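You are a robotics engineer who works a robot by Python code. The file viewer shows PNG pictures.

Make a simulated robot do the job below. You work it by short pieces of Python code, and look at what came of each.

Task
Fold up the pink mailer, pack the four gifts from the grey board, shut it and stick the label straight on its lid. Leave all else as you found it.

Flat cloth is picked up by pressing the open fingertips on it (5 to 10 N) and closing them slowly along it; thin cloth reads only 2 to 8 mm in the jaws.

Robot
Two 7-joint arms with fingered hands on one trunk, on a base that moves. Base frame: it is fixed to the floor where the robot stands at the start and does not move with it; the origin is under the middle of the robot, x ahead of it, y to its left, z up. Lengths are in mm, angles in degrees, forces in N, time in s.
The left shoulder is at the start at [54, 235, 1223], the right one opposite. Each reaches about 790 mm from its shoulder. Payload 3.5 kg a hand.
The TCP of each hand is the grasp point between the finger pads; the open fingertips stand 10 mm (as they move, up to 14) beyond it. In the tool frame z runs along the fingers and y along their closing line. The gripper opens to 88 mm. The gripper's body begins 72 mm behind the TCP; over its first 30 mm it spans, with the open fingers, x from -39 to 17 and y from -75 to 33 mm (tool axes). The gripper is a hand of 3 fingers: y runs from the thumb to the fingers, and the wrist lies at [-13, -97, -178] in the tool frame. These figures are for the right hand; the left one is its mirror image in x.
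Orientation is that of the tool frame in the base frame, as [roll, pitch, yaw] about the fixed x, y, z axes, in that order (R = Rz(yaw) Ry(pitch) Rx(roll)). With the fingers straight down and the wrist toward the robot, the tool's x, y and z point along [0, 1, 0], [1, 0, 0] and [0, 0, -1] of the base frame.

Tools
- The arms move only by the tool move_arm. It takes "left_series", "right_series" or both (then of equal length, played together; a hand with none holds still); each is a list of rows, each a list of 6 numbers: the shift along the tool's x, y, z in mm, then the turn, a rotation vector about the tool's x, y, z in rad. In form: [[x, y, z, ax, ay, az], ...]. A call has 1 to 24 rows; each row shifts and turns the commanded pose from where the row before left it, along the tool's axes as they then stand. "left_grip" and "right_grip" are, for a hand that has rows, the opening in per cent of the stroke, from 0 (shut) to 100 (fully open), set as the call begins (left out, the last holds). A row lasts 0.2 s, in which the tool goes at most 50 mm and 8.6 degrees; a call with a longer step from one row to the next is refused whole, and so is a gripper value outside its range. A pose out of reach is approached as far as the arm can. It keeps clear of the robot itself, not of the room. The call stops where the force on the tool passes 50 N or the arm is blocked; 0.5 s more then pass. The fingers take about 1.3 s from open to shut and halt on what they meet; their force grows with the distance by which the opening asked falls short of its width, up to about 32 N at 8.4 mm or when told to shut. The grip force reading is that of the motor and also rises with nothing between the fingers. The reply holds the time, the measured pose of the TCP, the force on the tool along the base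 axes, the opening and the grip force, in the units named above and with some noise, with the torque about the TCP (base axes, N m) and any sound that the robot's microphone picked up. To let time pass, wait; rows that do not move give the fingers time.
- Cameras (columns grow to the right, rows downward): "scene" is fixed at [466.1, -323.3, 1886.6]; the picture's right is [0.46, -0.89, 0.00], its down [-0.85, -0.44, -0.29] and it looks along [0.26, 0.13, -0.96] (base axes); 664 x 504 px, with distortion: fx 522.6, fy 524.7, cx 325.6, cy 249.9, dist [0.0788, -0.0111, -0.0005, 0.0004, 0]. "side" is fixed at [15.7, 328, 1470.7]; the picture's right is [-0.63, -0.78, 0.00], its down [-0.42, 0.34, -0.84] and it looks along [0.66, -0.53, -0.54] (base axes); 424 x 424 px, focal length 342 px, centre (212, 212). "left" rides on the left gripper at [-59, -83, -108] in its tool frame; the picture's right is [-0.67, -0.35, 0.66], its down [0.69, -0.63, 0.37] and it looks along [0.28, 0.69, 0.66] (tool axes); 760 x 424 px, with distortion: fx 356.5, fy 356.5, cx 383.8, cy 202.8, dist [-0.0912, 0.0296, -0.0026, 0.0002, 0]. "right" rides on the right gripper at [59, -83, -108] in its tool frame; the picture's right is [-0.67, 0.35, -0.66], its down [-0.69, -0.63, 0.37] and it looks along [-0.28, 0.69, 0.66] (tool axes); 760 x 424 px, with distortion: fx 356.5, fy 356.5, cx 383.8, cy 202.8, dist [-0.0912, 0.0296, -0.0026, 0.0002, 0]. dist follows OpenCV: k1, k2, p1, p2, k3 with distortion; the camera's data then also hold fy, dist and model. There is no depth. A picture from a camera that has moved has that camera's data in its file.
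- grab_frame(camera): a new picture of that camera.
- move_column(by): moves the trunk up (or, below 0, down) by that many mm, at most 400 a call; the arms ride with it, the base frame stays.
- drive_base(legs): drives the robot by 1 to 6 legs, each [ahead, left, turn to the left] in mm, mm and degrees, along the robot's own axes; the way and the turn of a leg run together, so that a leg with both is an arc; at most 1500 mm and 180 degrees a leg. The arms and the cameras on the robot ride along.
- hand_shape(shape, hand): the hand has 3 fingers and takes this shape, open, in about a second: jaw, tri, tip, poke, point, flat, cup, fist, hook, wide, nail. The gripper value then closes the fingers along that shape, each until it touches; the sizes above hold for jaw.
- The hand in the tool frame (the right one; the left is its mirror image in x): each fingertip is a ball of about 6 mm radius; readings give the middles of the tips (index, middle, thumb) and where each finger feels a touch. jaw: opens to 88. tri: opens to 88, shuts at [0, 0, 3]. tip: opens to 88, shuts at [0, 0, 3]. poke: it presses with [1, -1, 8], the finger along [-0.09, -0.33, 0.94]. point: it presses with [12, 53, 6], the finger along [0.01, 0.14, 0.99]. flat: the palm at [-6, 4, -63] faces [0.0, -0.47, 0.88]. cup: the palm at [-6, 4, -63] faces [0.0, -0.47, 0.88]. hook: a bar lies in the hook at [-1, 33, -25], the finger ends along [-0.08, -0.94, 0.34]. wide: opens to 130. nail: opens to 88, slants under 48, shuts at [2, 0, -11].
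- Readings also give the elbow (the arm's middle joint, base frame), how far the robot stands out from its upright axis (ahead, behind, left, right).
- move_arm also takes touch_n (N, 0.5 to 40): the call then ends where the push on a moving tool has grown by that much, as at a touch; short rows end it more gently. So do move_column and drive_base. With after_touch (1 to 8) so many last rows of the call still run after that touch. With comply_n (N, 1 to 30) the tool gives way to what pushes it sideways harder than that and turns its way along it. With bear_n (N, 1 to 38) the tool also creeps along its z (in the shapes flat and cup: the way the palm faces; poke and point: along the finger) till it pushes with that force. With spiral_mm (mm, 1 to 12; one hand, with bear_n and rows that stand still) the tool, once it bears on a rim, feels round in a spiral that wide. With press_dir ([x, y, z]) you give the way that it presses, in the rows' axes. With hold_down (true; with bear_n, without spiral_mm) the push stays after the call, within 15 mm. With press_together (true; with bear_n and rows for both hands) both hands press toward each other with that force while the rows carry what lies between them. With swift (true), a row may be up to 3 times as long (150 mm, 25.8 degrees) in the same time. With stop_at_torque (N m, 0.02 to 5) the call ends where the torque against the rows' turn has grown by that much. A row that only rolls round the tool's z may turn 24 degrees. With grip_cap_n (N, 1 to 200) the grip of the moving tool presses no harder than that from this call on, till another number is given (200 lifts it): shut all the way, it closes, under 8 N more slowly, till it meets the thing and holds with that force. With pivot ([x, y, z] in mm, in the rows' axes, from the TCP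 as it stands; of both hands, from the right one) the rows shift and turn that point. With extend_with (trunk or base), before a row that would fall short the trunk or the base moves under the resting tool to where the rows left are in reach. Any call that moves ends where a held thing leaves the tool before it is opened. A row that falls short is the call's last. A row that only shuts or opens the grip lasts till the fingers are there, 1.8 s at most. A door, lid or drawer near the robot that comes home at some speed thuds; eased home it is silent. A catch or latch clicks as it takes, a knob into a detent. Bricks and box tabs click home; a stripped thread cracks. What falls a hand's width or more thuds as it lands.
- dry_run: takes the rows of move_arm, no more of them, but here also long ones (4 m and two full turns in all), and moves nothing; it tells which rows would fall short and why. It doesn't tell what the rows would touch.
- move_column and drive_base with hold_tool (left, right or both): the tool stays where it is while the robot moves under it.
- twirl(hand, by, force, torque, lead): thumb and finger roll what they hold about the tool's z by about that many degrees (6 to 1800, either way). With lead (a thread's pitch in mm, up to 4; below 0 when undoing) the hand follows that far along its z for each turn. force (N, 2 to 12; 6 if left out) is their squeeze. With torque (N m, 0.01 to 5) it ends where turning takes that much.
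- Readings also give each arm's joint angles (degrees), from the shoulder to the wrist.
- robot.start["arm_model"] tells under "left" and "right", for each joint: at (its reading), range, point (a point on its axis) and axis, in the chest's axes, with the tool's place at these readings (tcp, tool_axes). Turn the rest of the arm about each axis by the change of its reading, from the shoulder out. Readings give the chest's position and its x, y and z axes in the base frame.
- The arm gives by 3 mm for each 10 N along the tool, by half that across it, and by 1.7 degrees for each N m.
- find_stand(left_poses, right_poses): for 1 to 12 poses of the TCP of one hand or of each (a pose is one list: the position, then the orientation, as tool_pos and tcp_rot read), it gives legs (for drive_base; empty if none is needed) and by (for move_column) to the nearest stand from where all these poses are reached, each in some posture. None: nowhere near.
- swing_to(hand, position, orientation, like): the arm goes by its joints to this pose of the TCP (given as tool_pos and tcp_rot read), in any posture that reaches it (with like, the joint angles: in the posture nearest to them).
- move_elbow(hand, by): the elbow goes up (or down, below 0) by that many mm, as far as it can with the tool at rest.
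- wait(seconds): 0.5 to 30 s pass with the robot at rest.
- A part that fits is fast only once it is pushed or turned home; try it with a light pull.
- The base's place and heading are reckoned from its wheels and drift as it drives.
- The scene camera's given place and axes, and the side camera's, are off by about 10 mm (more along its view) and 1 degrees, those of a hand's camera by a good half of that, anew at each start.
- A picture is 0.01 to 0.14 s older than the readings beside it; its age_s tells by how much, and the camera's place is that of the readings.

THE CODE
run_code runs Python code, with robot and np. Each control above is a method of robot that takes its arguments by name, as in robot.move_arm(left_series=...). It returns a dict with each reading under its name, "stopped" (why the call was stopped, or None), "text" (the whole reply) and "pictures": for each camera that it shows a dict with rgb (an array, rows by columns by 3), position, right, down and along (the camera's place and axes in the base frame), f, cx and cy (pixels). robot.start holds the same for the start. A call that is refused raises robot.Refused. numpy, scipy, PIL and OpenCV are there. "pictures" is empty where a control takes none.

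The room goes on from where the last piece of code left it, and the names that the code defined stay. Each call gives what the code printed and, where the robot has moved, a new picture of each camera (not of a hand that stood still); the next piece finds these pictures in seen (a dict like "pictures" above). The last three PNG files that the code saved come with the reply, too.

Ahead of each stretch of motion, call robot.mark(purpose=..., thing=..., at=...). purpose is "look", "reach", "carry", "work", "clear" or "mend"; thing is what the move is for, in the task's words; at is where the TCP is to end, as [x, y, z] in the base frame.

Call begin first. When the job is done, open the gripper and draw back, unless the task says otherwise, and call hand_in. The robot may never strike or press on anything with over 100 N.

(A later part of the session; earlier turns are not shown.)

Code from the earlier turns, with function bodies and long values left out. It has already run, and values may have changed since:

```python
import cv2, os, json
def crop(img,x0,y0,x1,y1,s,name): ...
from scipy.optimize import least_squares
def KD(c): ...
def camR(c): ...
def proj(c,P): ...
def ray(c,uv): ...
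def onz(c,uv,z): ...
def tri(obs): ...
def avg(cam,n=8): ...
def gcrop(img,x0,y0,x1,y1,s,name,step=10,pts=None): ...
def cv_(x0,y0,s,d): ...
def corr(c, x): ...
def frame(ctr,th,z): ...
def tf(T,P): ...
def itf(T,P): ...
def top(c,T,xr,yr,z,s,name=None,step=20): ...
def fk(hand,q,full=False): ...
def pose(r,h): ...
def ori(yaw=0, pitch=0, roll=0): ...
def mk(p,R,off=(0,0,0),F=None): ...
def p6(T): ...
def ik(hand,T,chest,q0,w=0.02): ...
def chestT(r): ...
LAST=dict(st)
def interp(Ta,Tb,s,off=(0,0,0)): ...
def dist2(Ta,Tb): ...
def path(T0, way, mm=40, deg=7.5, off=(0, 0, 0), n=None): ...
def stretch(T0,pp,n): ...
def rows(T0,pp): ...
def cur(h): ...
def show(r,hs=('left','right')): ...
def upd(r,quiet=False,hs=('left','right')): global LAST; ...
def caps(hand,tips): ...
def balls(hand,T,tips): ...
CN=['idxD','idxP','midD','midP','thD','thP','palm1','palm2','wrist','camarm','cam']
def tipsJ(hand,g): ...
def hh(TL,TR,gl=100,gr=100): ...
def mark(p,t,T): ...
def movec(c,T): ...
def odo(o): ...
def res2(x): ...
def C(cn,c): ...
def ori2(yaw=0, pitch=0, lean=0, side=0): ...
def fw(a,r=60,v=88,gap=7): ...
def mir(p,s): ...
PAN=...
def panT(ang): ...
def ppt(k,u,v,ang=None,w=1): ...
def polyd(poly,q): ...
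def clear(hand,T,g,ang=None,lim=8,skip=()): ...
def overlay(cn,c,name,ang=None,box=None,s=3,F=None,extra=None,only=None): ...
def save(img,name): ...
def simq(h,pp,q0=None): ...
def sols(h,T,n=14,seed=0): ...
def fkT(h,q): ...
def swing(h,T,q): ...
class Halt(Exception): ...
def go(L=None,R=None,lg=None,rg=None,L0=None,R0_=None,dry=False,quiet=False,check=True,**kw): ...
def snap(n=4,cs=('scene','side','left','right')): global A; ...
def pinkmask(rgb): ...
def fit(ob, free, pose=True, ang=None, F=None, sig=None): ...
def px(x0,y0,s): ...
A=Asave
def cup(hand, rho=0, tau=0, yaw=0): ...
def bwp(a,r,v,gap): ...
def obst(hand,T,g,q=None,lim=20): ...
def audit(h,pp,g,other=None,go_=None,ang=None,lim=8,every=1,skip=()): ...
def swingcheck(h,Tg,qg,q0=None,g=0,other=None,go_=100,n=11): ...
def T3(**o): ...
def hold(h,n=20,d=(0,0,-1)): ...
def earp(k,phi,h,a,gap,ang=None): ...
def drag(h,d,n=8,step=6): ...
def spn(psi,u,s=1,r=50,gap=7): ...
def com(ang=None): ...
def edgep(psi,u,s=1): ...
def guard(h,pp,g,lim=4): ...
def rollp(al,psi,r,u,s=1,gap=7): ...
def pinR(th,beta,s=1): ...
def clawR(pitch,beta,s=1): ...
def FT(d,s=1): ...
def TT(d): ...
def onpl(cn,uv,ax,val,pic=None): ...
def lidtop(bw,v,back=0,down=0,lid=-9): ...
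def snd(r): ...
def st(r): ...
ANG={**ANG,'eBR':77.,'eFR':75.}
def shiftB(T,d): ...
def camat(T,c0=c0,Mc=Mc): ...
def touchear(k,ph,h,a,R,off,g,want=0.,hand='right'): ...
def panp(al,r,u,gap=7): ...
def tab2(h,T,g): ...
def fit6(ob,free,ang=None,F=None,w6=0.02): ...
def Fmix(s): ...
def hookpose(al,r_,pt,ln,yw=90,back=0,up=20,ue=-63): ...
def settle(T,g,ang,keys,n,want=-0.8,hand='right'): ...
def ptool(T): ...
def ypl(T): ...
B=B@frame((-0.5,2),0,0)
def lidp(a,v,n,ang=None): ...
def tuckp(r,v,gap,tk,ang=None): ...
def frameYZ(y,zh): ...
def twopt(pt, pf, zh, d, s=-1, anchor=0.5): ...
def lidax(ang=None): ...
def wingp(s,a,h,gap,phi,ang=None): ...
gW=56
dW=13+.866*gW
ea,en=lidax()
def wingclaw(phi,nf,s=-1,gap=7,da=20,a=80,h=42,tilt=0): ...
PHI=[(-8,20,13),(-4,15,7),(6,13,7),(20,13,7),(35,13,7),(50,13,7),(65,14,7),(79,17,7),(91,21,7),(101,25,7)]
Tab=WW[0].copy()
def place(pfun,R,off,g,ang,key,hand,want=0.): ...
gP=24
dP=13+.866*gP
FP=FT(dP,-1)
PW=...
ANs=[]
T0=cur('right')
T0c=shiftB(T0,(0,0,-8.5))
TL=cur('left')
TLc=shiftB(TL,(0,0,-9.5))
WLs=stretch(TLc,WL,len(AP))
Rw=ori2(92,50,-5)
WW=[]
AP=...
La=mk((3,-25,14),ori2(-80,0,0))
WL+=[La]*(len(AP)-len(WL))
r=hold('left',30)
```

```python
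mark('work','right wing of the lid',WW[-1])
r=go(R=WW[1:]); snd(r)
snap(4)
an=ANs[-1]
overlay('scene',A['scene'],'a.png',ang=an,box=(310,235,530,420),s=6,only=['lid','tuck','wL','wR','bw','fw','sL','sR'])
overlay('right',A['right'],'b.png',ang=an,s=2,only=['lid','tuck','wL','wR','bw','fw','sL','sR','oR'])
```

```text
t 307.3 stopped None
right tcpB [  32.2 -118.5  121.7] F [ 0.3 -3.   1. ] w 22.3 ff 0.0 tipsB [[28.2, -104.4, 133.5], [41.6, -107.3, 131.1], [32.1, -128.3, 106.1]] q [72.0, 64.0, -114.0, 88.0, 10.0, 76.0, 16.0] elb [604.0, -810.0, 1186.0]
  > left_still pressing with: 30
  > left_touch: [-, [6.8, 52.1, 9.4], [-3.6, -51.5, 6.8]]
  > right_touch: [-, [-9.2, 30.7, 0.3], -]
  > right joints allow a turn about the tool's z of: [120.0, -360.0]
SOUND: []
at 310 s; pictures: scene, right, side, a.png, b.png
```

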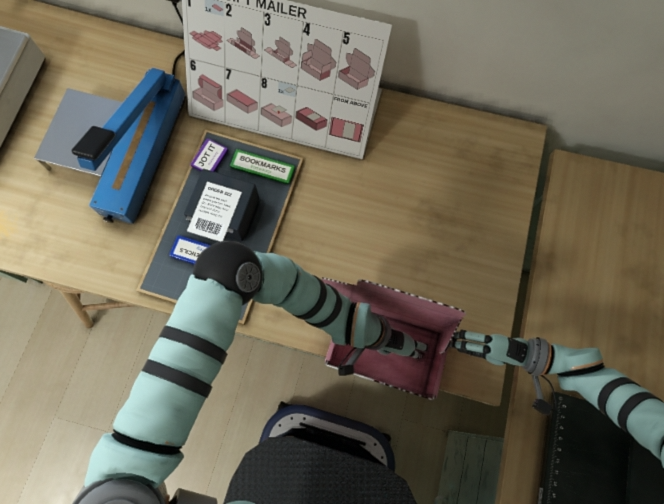

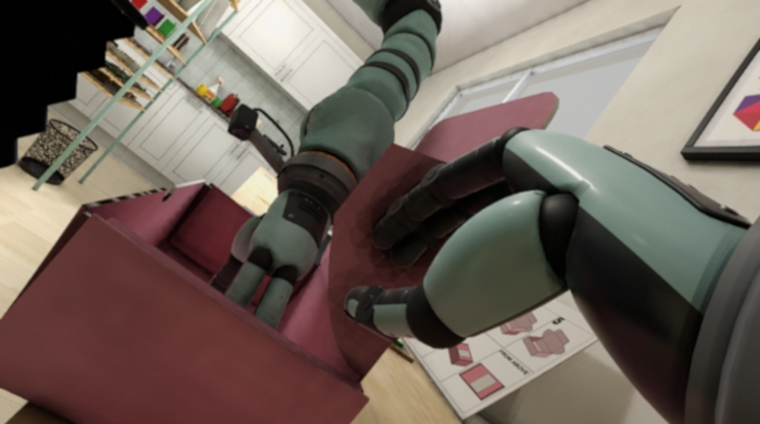

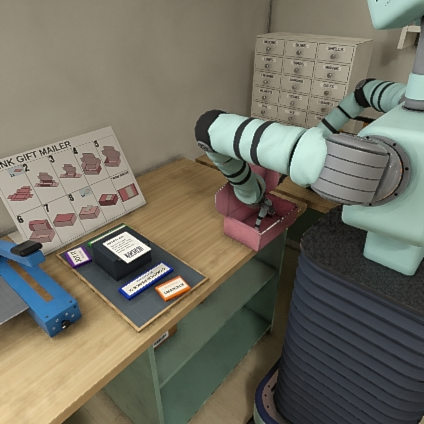

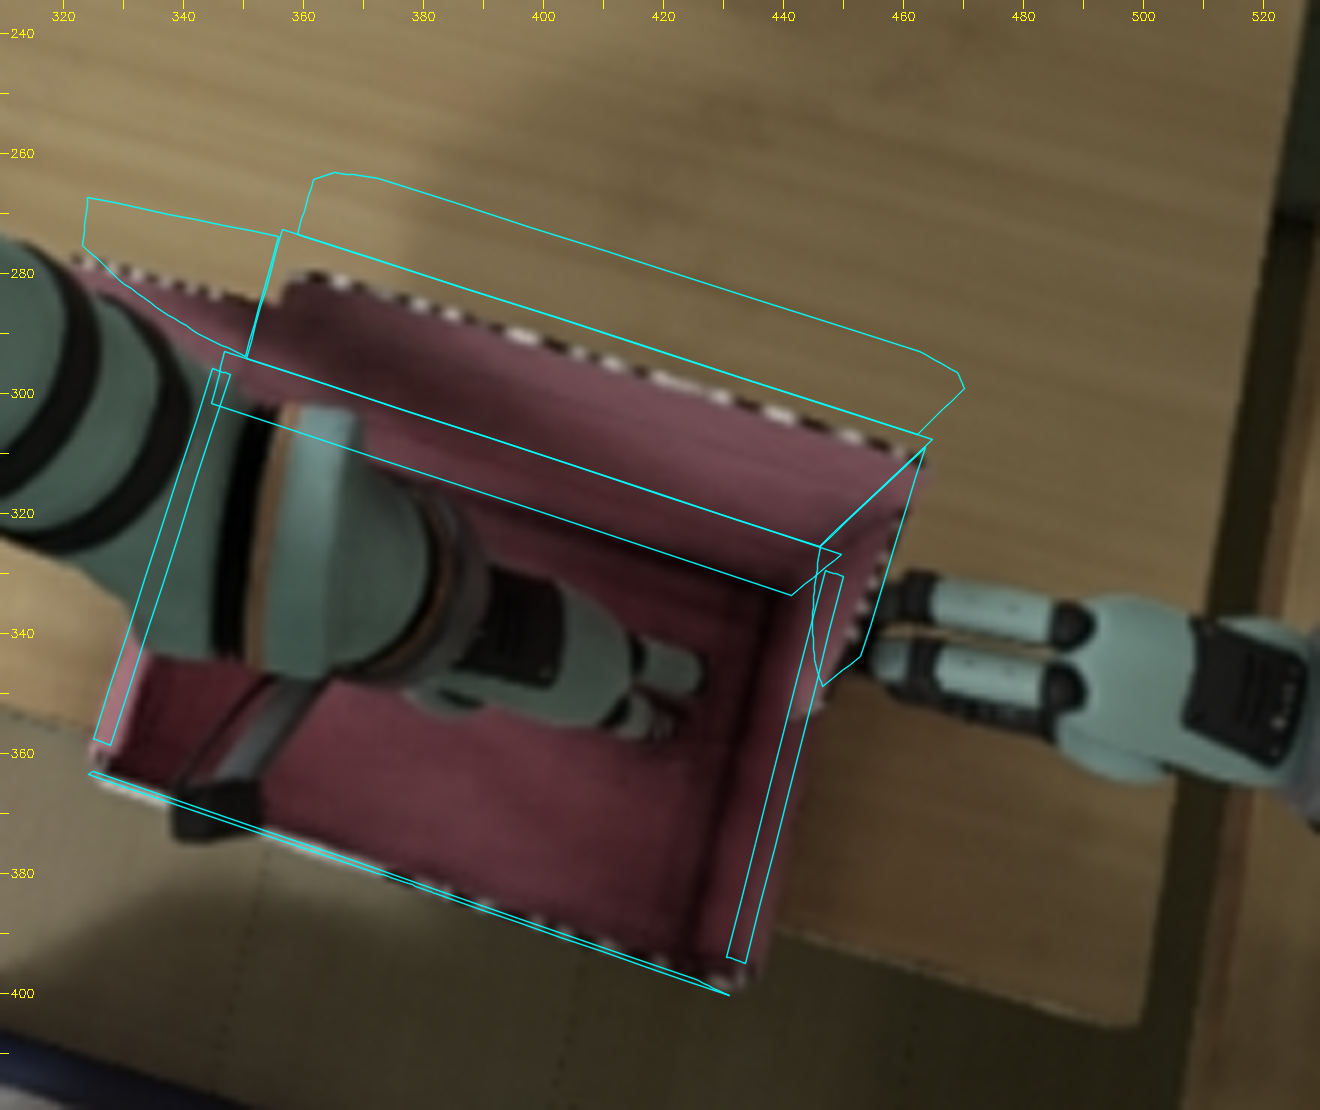

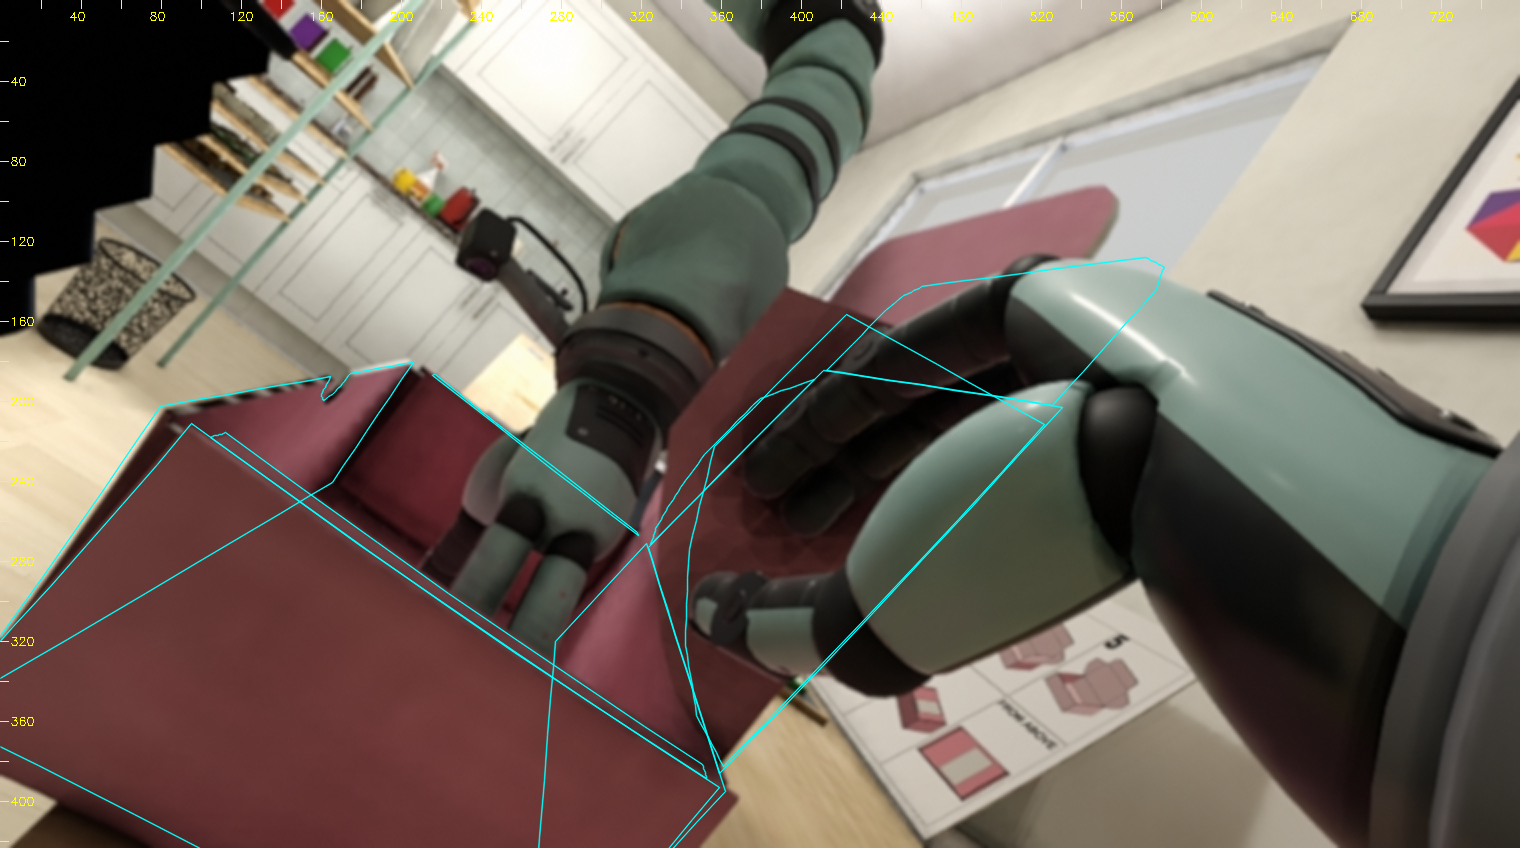

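```python
an={**ANG,'bw':88,'lid':2,'wR':45}
gO=62; dO=13+.866*gO
Rl=cup('left',0,28,0)
Lin=mk(lidp(106,84,0,an),Rl,(0,0,2.5)); Lpre=Lin.copy(); Lpre[:3,3]-=Lin[:3,2]*62
TL=cur('left'); TLc=shiftB(TL,(0,0,-8))
Rm=lambda s:interp(mk((0,0,0),ori2(-80,0,0),F=np.eye(4)),mk((0,0,0),Rl,F=np.eye(4)),s,(0,0,0))[:3,:3]
WL=path(TLc,[(shiftB(TL,(0,0,10)),18),mk((-5,-10,70),Rm(0.03)),mk((-12,25,108),Rm(.12)),mk((-8,115,140),Rm(.42)),mk((25,178,205),Rm(.8)),mk(itf(B,Lpre[:3,3])+[-12,28,18],Rm(.96)),Lpre],48,8.4)
Rt=ori2(90,14,-12)
T0=cur('right')
WR=path(T0,[(shiftB(T0,(-2,-22,2)),22),mk((34,-168,150),ori2(92,44,-5),FP),mk((55,-160,240),ori2(91,30,-7),FP),mk((85,-90,295),ori2(90,20,-9),FP),mk((112,20,298),Rt,FP),mk((112,70,288),Rt,FP)],40,8.3)
print(len(WL),len(WR)); n=max(len(WL),len(WR)); WLs=stretch(TLc,WL,n); WRs=stretch(T0,WR,n)
audit('left',WLs,[100,85,70]+[gO]*30,WRs,gP,an,lim=12)
for T,q in zip(WRs,simq('right',WRs)): print(np.round(itf(B,tf(T,FP))),clear('right',T,gP,an,lim=12),q[0],q[1])
print(clear('left',Lin,gO,an,lim=8),clear('left',Lin,0,{**an,'tuck':105},lim=8))
```

```text
17 15
0 [4, -23, 21] [('floor', 'thD', 8.4), ('table', 'thD', 10.4)] [] (69, 'palm2', 'idxD') [97, 19, -124, 94, 9, -8, 93] 0.0 [-32, 257, 420]
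1 [-1, -17, 46] [] [] (70, 'midP', 'idxD') [101, 22, -124, 99, 11, -8, 94] 0.0 [-33, 265, 443]
2 [-5, -10, 70] [] [] (82, 'midP', 'idxD') [105, 25, -124, 103, 12, -8, 95] 0.0 [-35, 272, 467]
3 [-8, 7, 89] [] [] (115, 'idxP', 'idxD') [105, 31, -123, 108, 12, -8, 96] 0.0 [-39, 304, 476]
4 [-12, 25, 108] [] [] (142, 'idxP', 'idxD') [104, 37, -122, 113, 13, -9, 97] 0.0 [-47, 335, 484]
5 [-11, 48, 116] [] [] (167, 'idxP', 'idxD') [100, 45, -119, 116, 12, -8, 97] 0.0 [-59, 377, 473]
6 [-10, 70, 124] [] [] (194, 'idxP', 'idxD') [96, 52, -117, 118, 11, -6, 98] 0.0 [-76, 415, 463]
7 [-9, 93, 132] [] [] (222, 'idxP', 'idxD') [92, 59, -114, 120, 11, -4, 98] 0.0 [-97, 449, 453]
8 [-8, 115, 140] [] [] (231, 'idxP', 'idxD') [87, 66, -110, 121, 11, -2, 99] 0.0 [-121, 478, 445]
9 [-1, 128, 153] [] [] (230, 'idxP', 'idxD') [84, 70, -107, 122, 13, 0, 100] 0.0 [-139, 495, 441]
10 [5, 140, 166] [('wL', 'midP', 11.8)] [] (230, 'idxP', 'idxD') [80, 74, -103, 122, 15, 2, 102] 0.0 [-157, 509, 437]
11 [12, 153, 179] [] [] (219, 'idxP', 'idxD') [77, 77, -98, 123, 18, 3, 104] 0.0 [-174, 521, 434]
12 [18, 165, 192] [] [] (201, 'idxD', 'idxD') [73, 80, -94, 123, 21, 3, 106] 0.0 [-191, 531, 432]
13 [25, 178, 205] [] [] (181, 'idxD', 'idxD') [68, 83, -88, 124, 24, 3, 109] 0.0 [-207, 540, 430]
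14 [41, 173, 215] [] [] (148, 'idxD', 'idxD') [62, 82, -80, 123, 28, -1, 114] 0.0 [-208, 541, 414]
15 [57, 169, 224] [] [] (120, 'idxD', 'idxD') [57, 80, -72, 123, 31, -7, 120] 0.0 [-208, 540, 398]
16 [69, 141, 206] [] [] (90, 'idxD', 'midD') [51, 71, -66, 121, 29, -14, 124] 0.0 [-193, 526, 354]
[  34. -115.  133.] [('wR', 'idxP', -7.4)] [72, 65, -114, 87, 9, 77, 15] 0.0
[  33. -125.  134.] [('wR', 'idxP', -6.9)] [72, 66, -114, 86, 8, 79, 15] 0.0
[  33. -140.  140.] [('wR', 'idxD', -6.2)] [74, 68, -115, 87, 6, 80, 17] 0.0
[  34. -158.  146.] [('wR', 'idxD', 11.6)] [76, 70, -117, 87, 3, 80, 19] 0.0
[  37. -167.  162.] [] [80, 73, -119, 89, 1, 78, 24] 0.0
[  43. -164.  189.] [] [88, 76, -121, 93, 0, 73, 32] 0.0
[  49. -162.  215.] [] [95, 78, -123, 96, -3, 70, 40] 0.0
[  56. -159.  241.] [] [102, 79, -126, 97, -6, 68, 48] 0.0
[  64. -138.  257.] [] [107, 76, -126, 98, -6, 64, 55] 0.0
[  73. -117.  273.] [] [112, 73, -127, 97, -6, 62, 61] 0.0
[ 82. -97. 290.] [] [116, 69, -128, 96, -6, 61, 67] 0.0
[ 90. -68. 296.] [] [118, 64, -128, 94, -5, 59, 71] 0.0
[ 98. -36. 296.] [] [118, 58, -127, 91, -4, 58, 75] 0.0
[106.  -4. 297.] [] [119, 52, -126, 87, -3, 57, 78] 0.0
[112.  26. 297.] [] [119, 47, -126, 83, -2, 57, 81] 0.0
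[112.  48. 292.] [] [119, 44, -125, 82, -1, 55, 83] 0.0
[112.  70. 288.] [] [118, 41, -124, 80, 1, 54, 84] 0.0
[] [('lid', 'thD', -2.0), ('tuck', 'thD', 3.6), ('wL', 'thD', 3.3)]
at 310 s; pictures: none, as the robot has not moved
```

```python
mark('reach','lid and its tuck flap',Lpre)
r=go(L=WL,R=WR,L0=TLc,lg=gO); snd(r)
snap(6)
overlay('scene',A['scene'],'a.png',ang=an,box=(310,235,530,420),s=6,only=['lid','tuck','wL','wR','bw','fw','sL','sR'])
overlay('left',A['left'],'b.png',ang=an,s=2,only=['lid','tuck','wL','wR','bw','fw','sL','sR'])
overlay('right',A['right'],'c.png',ang=an,s=2,only=['lid','tuck','wL','wR','bw','fw','sL','sR'])
```

```text
t 314.4 stopped None
left tcpB [ 71.1 133.6 207.6] F [ 1.5 -0.7  1.2] w 55.9 ff 0.0 tipsB [[104.8, 128.1, 209.9], [103.9, 135.4, 197.9], [37.2, 131.1, 206.2]] q [56.0, 72.0, -70.0, 123.0, 28.0, -18.0, 130.0] elb [388.0, 106.0, 1166.0]
right tcpB [110.9  52.4 284.8] F [-0.5 -0.1 -0.2] w 23.2 ff 0.0 tipsB [[106.2, 68.1, 287.1], [119.7, 69.5, 283.8], [110.2, 35.4, 278.0]] q [118.0, 42.0, -121.0, 82.0, -3.0, 53.0, 87.0] elb [636.0, -645.0, 1354.0]
  > left joints allow a turn about the tool's z of: [360.0, -120.0]
  > right joints allow a turn about the tool's z of: [60.0, -70.0]
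SOUND: []
at 314 s; pictures: scene, right, left, side, a.png, b.png, c.png
```

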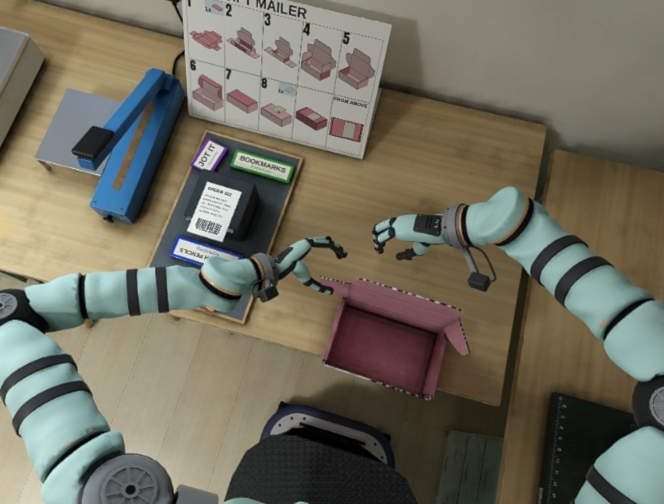

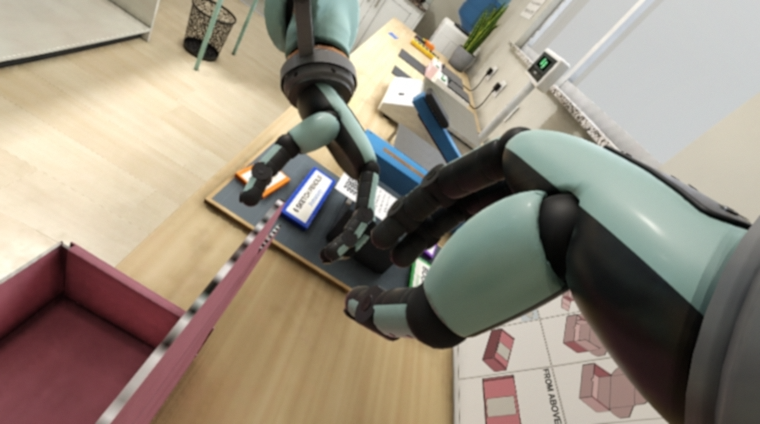

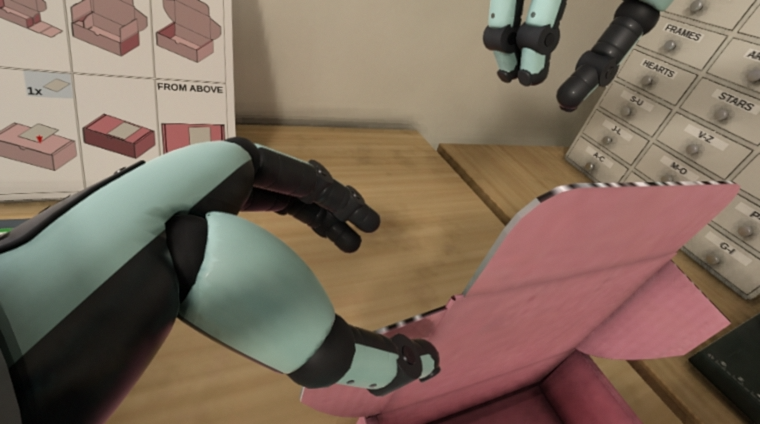

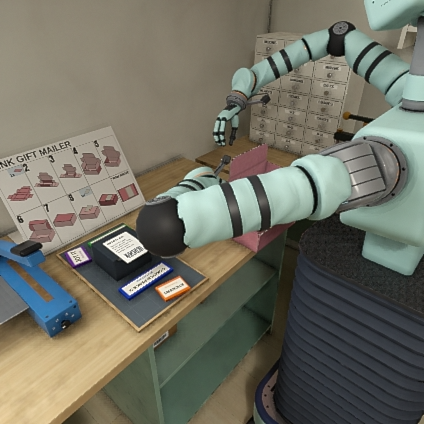

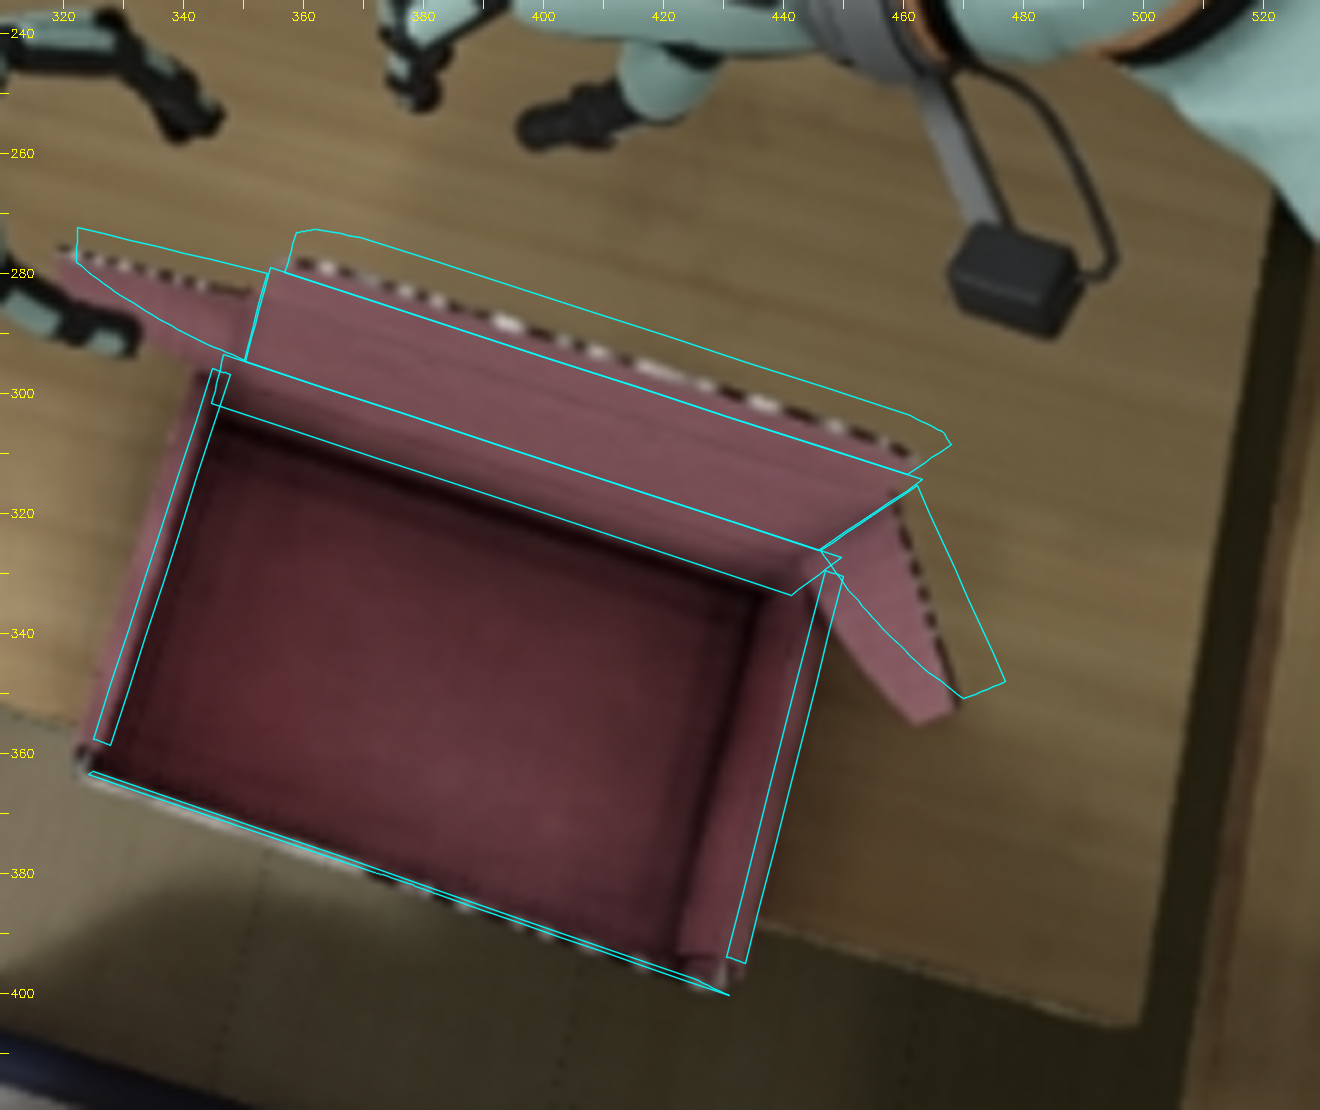

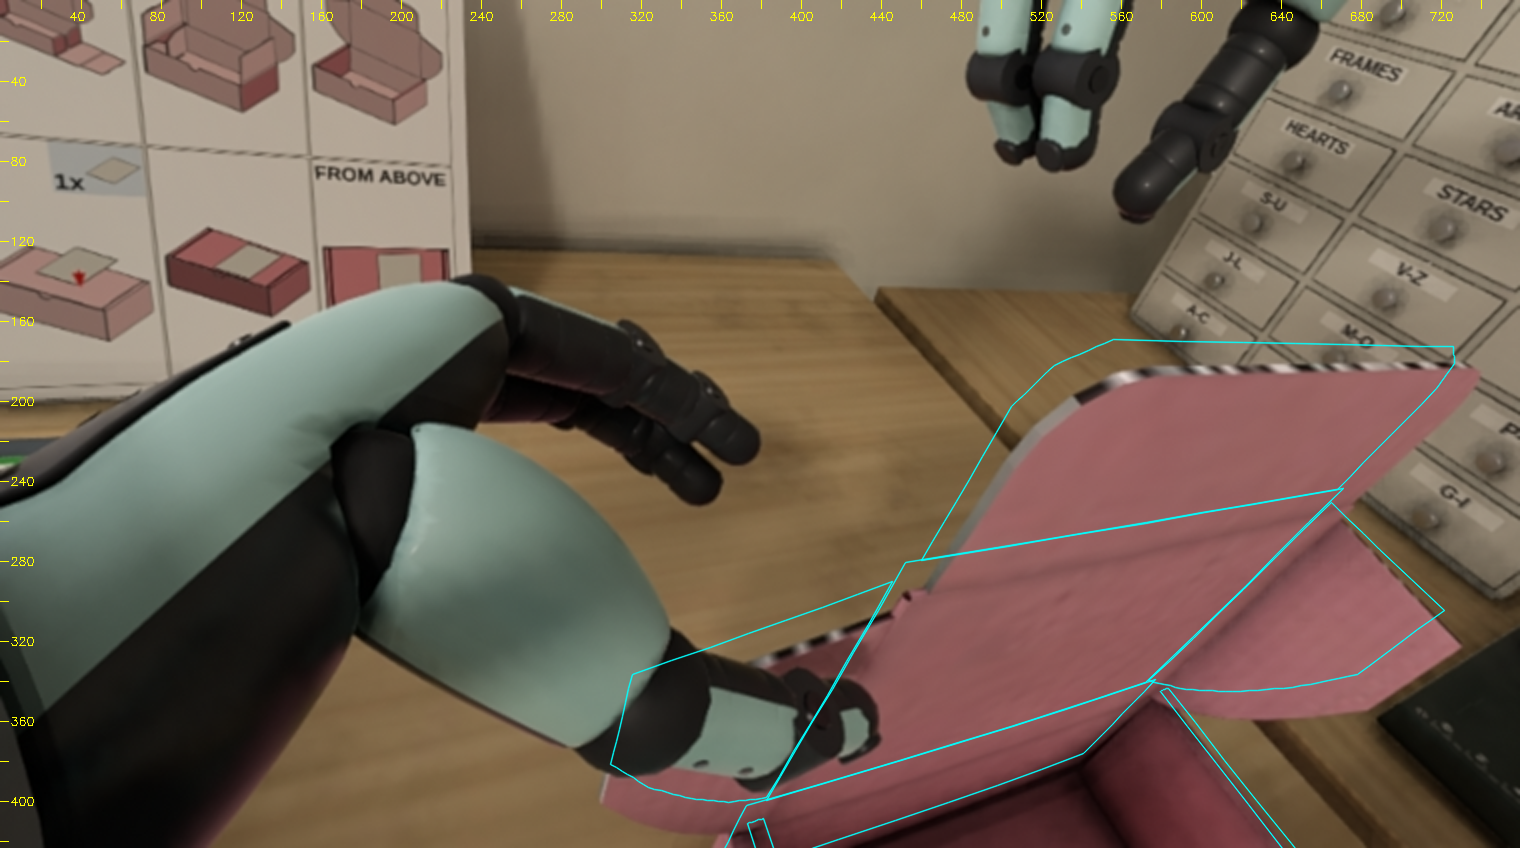

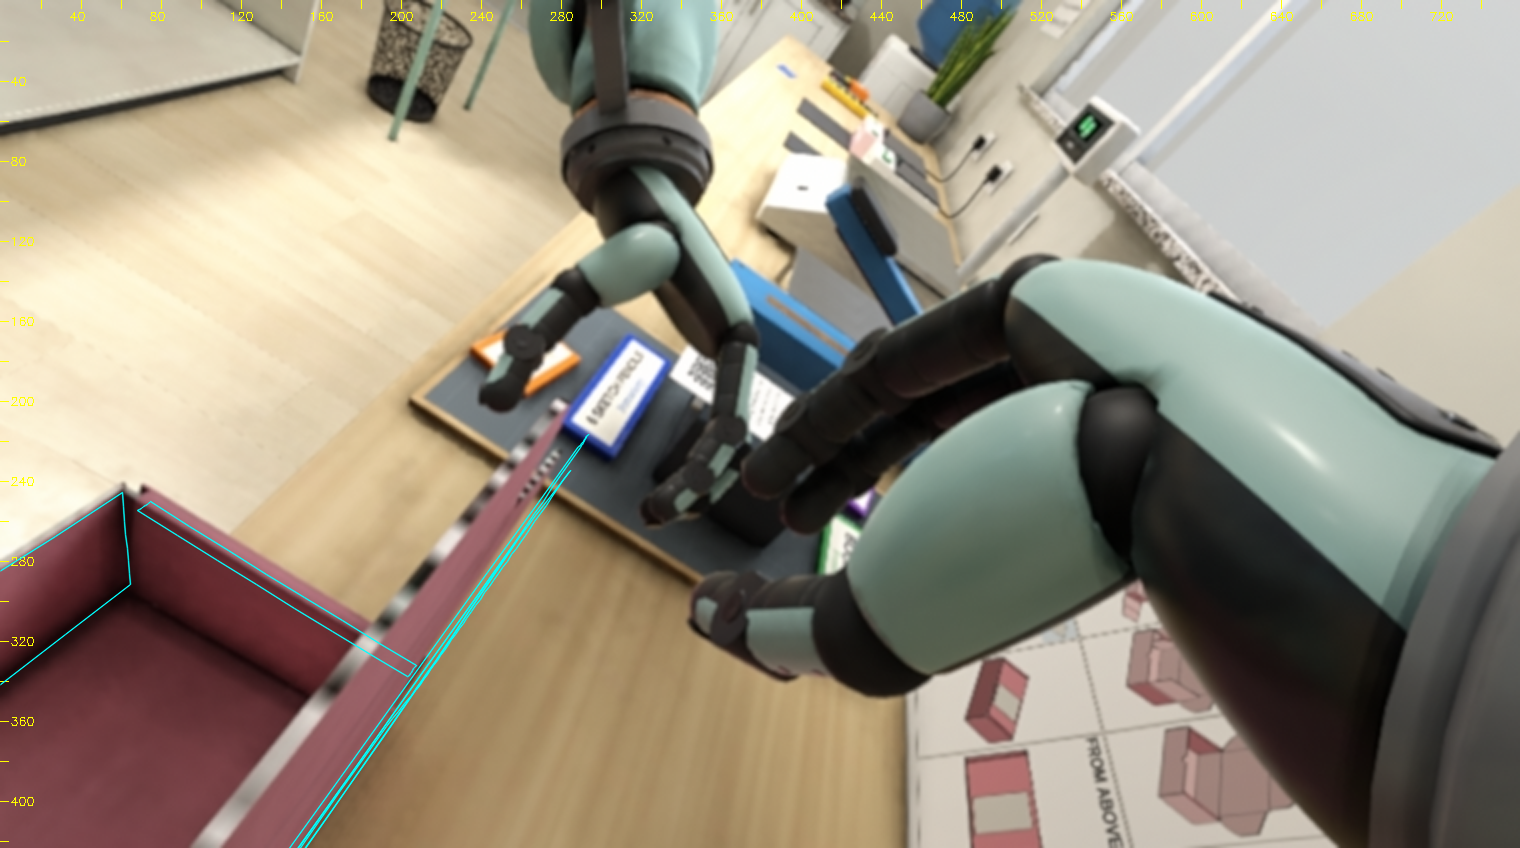

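```python
import inspect
print(CN)
snap(4)
gcrop(A['scene']['rgb'],200,150,560,480,3,'a.png')
gcrop(A['left']['rgb'],0,0,760,424,1.6,'b.png',20) if False else save(cv2.resize(A['left']['rgb'],None,fx=1.6,fy=1.6,interpolation=cv2.INTER_CUBIC),'b.png')
gcrop(A['side']['rgb'],60,100,360,340,4,'c.png')
show(LAST)
```

```text
['idxD', 'idxP', 'midD', 'midP', 'thD', 'thP', 'palm1', 'palm2', 'wrist', 'camarm', 'cam']
t 314.4 stopped None
left tcpB [ 71.1 133.6 207.6] F [ 1.5 -0.7  1.2] w 55.9 ff 0.0 tipsB [[104.8, 128.1, 209.9], [103.9, 135.4, 197.9], [37.2, 131.1, 206.2]] q [56.0, 72.0, -70.0, 123.0, 28.0, -18.0, 130.0] elb [388.0, 106.0, 1166.0]
right tcpB [110.9  52.4 284.8] F [-0.5 -0.1 -0.2] w 23.2 ff 0.0 tipsB [[106.2, 68.1, 287.1], [119.7, 69.5, 283.8], [110.2, 35.4, 278.0]] q [118.0, 42.0, -121.0, 82.0, -3.0, 53.0, 87.0] elb [636.0, -645.0, 1354.0]
  > left joints allow a turn about the tool's z of: [360.0, -120.0]
  > right joints allow a turn about the tool's z of: [60.0, -70.0]
at 314 s; pictures: a.png, b.png, c.png
```

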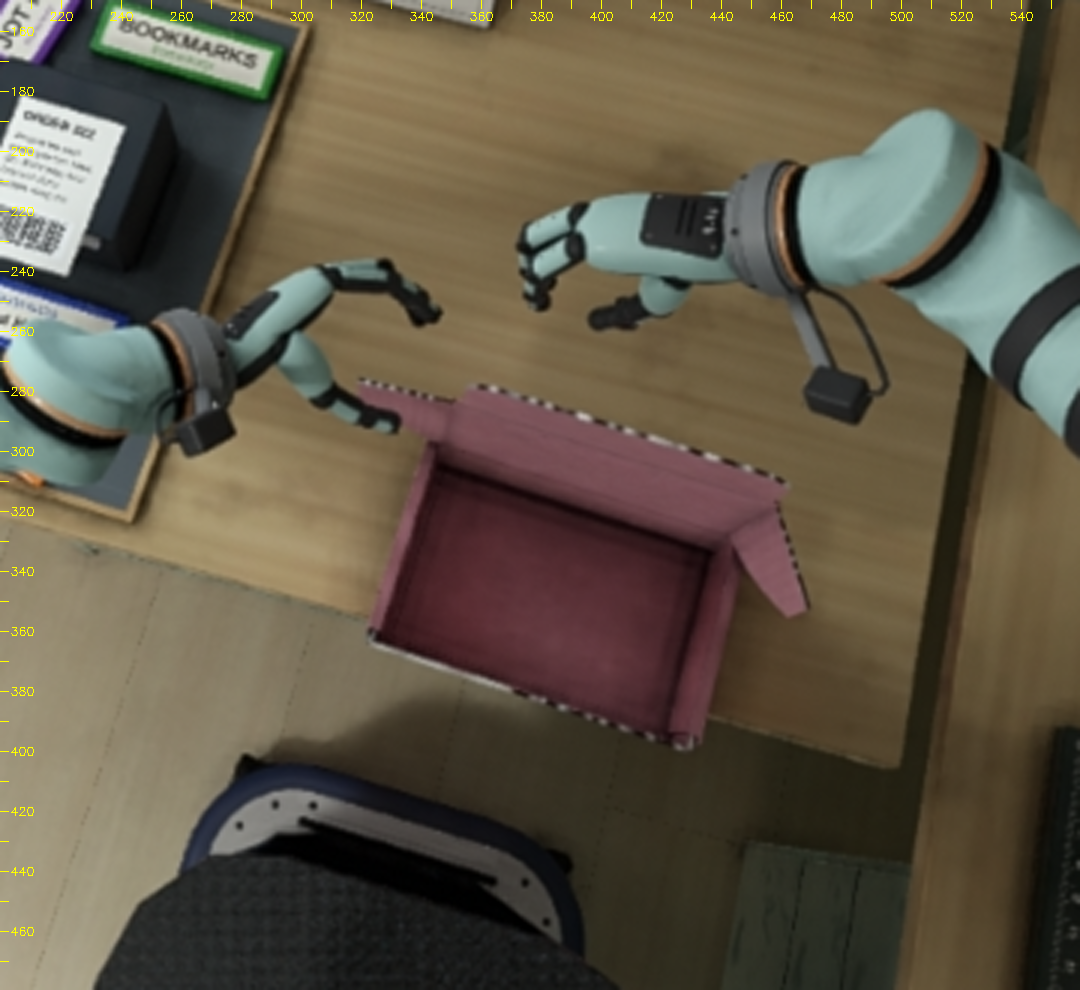

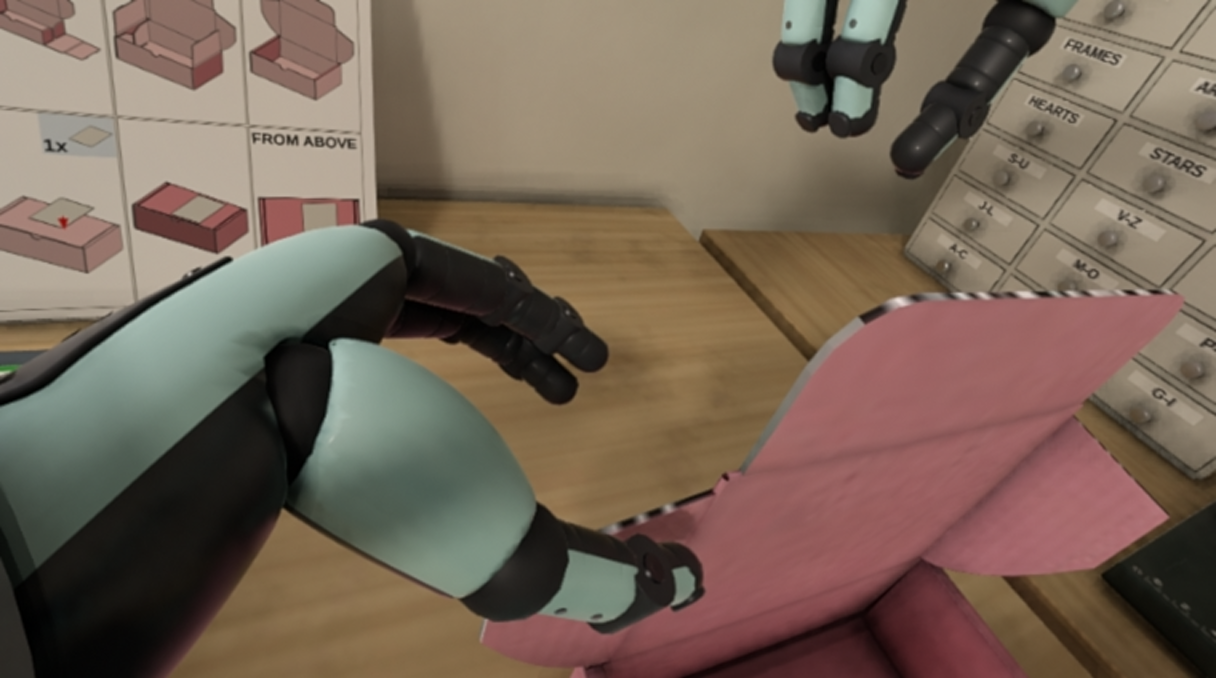

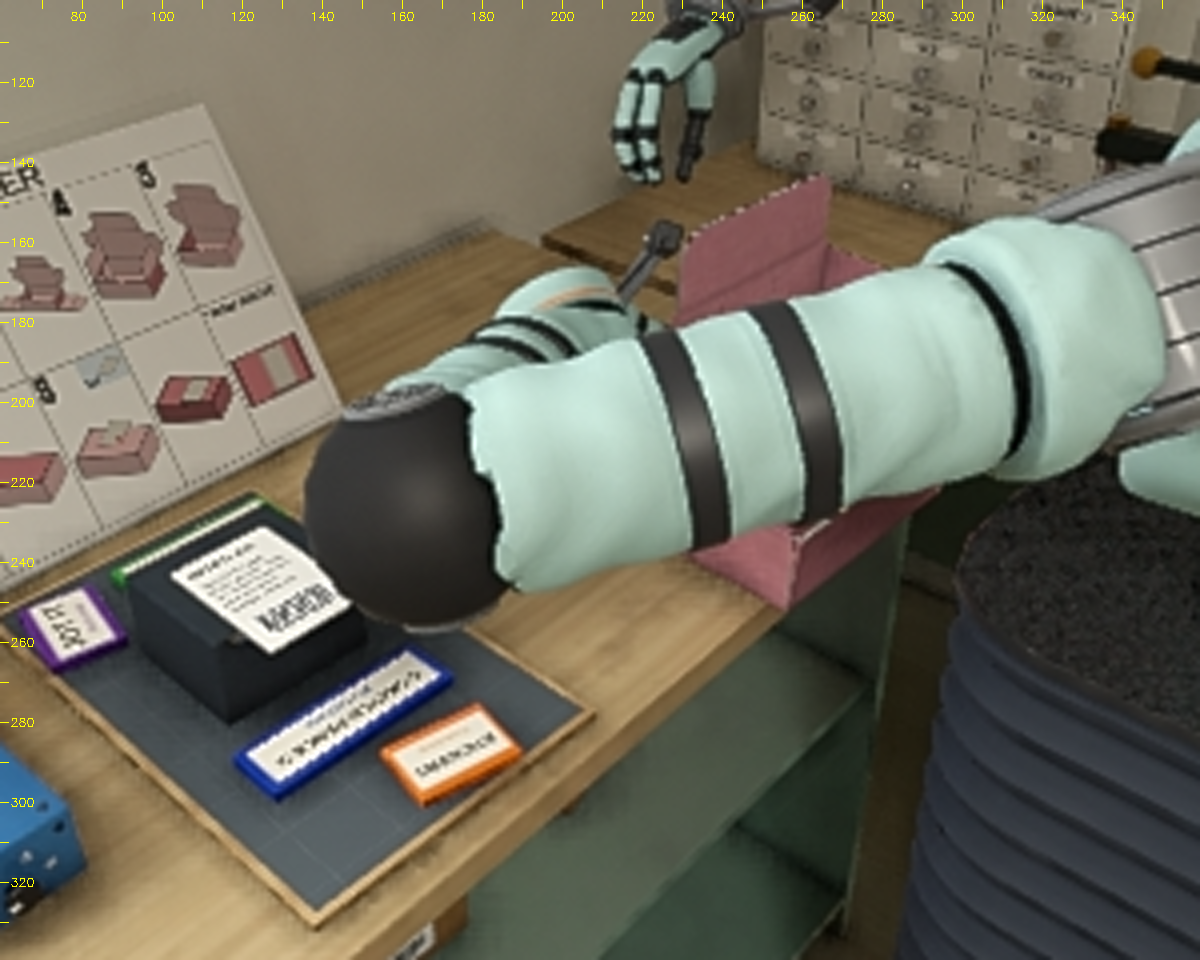

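```python
for k in ['fw','bw','lid','tuck','wL','wR']: print(k,PAN[k])
ob=[('left','lid',(264,97.5),(452,297)),('left','wR',(236,-157),(729,323)),('left','tuck',(326,-83),(736,184)),('left','tuck',(326,83),(565,186)),
('scene','wL',(236,157),(319,276)),('scene','wR',(236,-157),(469,352)),('scene','fw',(-135,103),(324,364)),('scene','fw',(-135,-103),(428,400)),('scene','tuck',(326,83),(360,278)),('scene','tuck',(326,-83),(460,309)),('right','fw',(-135,103),(62,242)),
('side','tuck',(326,-83),(265,143)),('side','tuck',(326,83),(232,160))]
an,Fn=fit(ob,['bw','lid','wR','wL','fw','tuck'],ang={**ANG,'bw':88,'lid':4,'wR':52})
overlay('scene',A['scene'],'a.png',ang=an,F=Fn,box=(300,250,500,420),s=5,only=['fw','bw','lid','tuck','wL','wR','sL','sR','floor'])
overlay('left',A['left'],'b.png',ang=an,F=Fn,s=2,only=['fw','bw','lid','tuck','wL','wR','sL','sR','floor'])
overlay('right',A['right'],'c.png',ang=an,F=Fn,s=2,only=['fw','bw','lid','tuck','wL','wR','sL','sR','floor'])
```

```text
fw ('floor', (-66.5, 0), (0, 1), [(-66.5, -105), (-66.5, 105), (-135.3, 105), (-135.3, 10), (-128, 7), (-125, 0), (-128, -7), (-135.3, -10), (-135.3, -105)])
bw ('floor', (66.5, 0), (0, -1), [(66.5, -105), (66.5, 105), (135.5, 105), (135.5, -105)])
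lid ('bw', (135.5, 0), (0, -1), [(135.5, -97.5), (135.5, 97.5), (264, 97.5), (264, -97.5)])
tuck ('lid', (264, 0), (0, -1), [(264, -93), (264, 93), (310, 93), (320, 88), (326, 76), (326, -76), (320, -88), (310, -93)])
wL ('lid', (0, 97.5), (1, 0), [(137.5, 98), (143, 113), (154, 128), (171, 144), (192, 157), (236, 157), (257, 98)])
wR ('lid', (0, -97.5), (-1, 0), [(137.5, -98), (143, -113), (154, -128), (171, -144), (192, -157), (236, -157), (257, -98)])
shift [-11.6   4.1   0.5] {'bw': np.float64(82.7), 'lid': np.float64(8.1), 'wR': np.float64(54.1), 'wL': np.float64(-0.7), 'fw': np.float64(92.6), 'tuck': np.float64(1.5)} res [[-0.1, 0.2], [-0.2, -0.6], [3.2, -0.6], [-6.2, 0.7], [-0.5, -0.1], [-0.4, 0.5], [-0.8, 0.1], [0.2, -0.6], [0.8, -0.2], [0.3, 0.2], [-0.7, 0.7], [0.8, -0.5], [-0.0, -1.6]]
at 314 s; pictures: a.png, b.png, c.png
```

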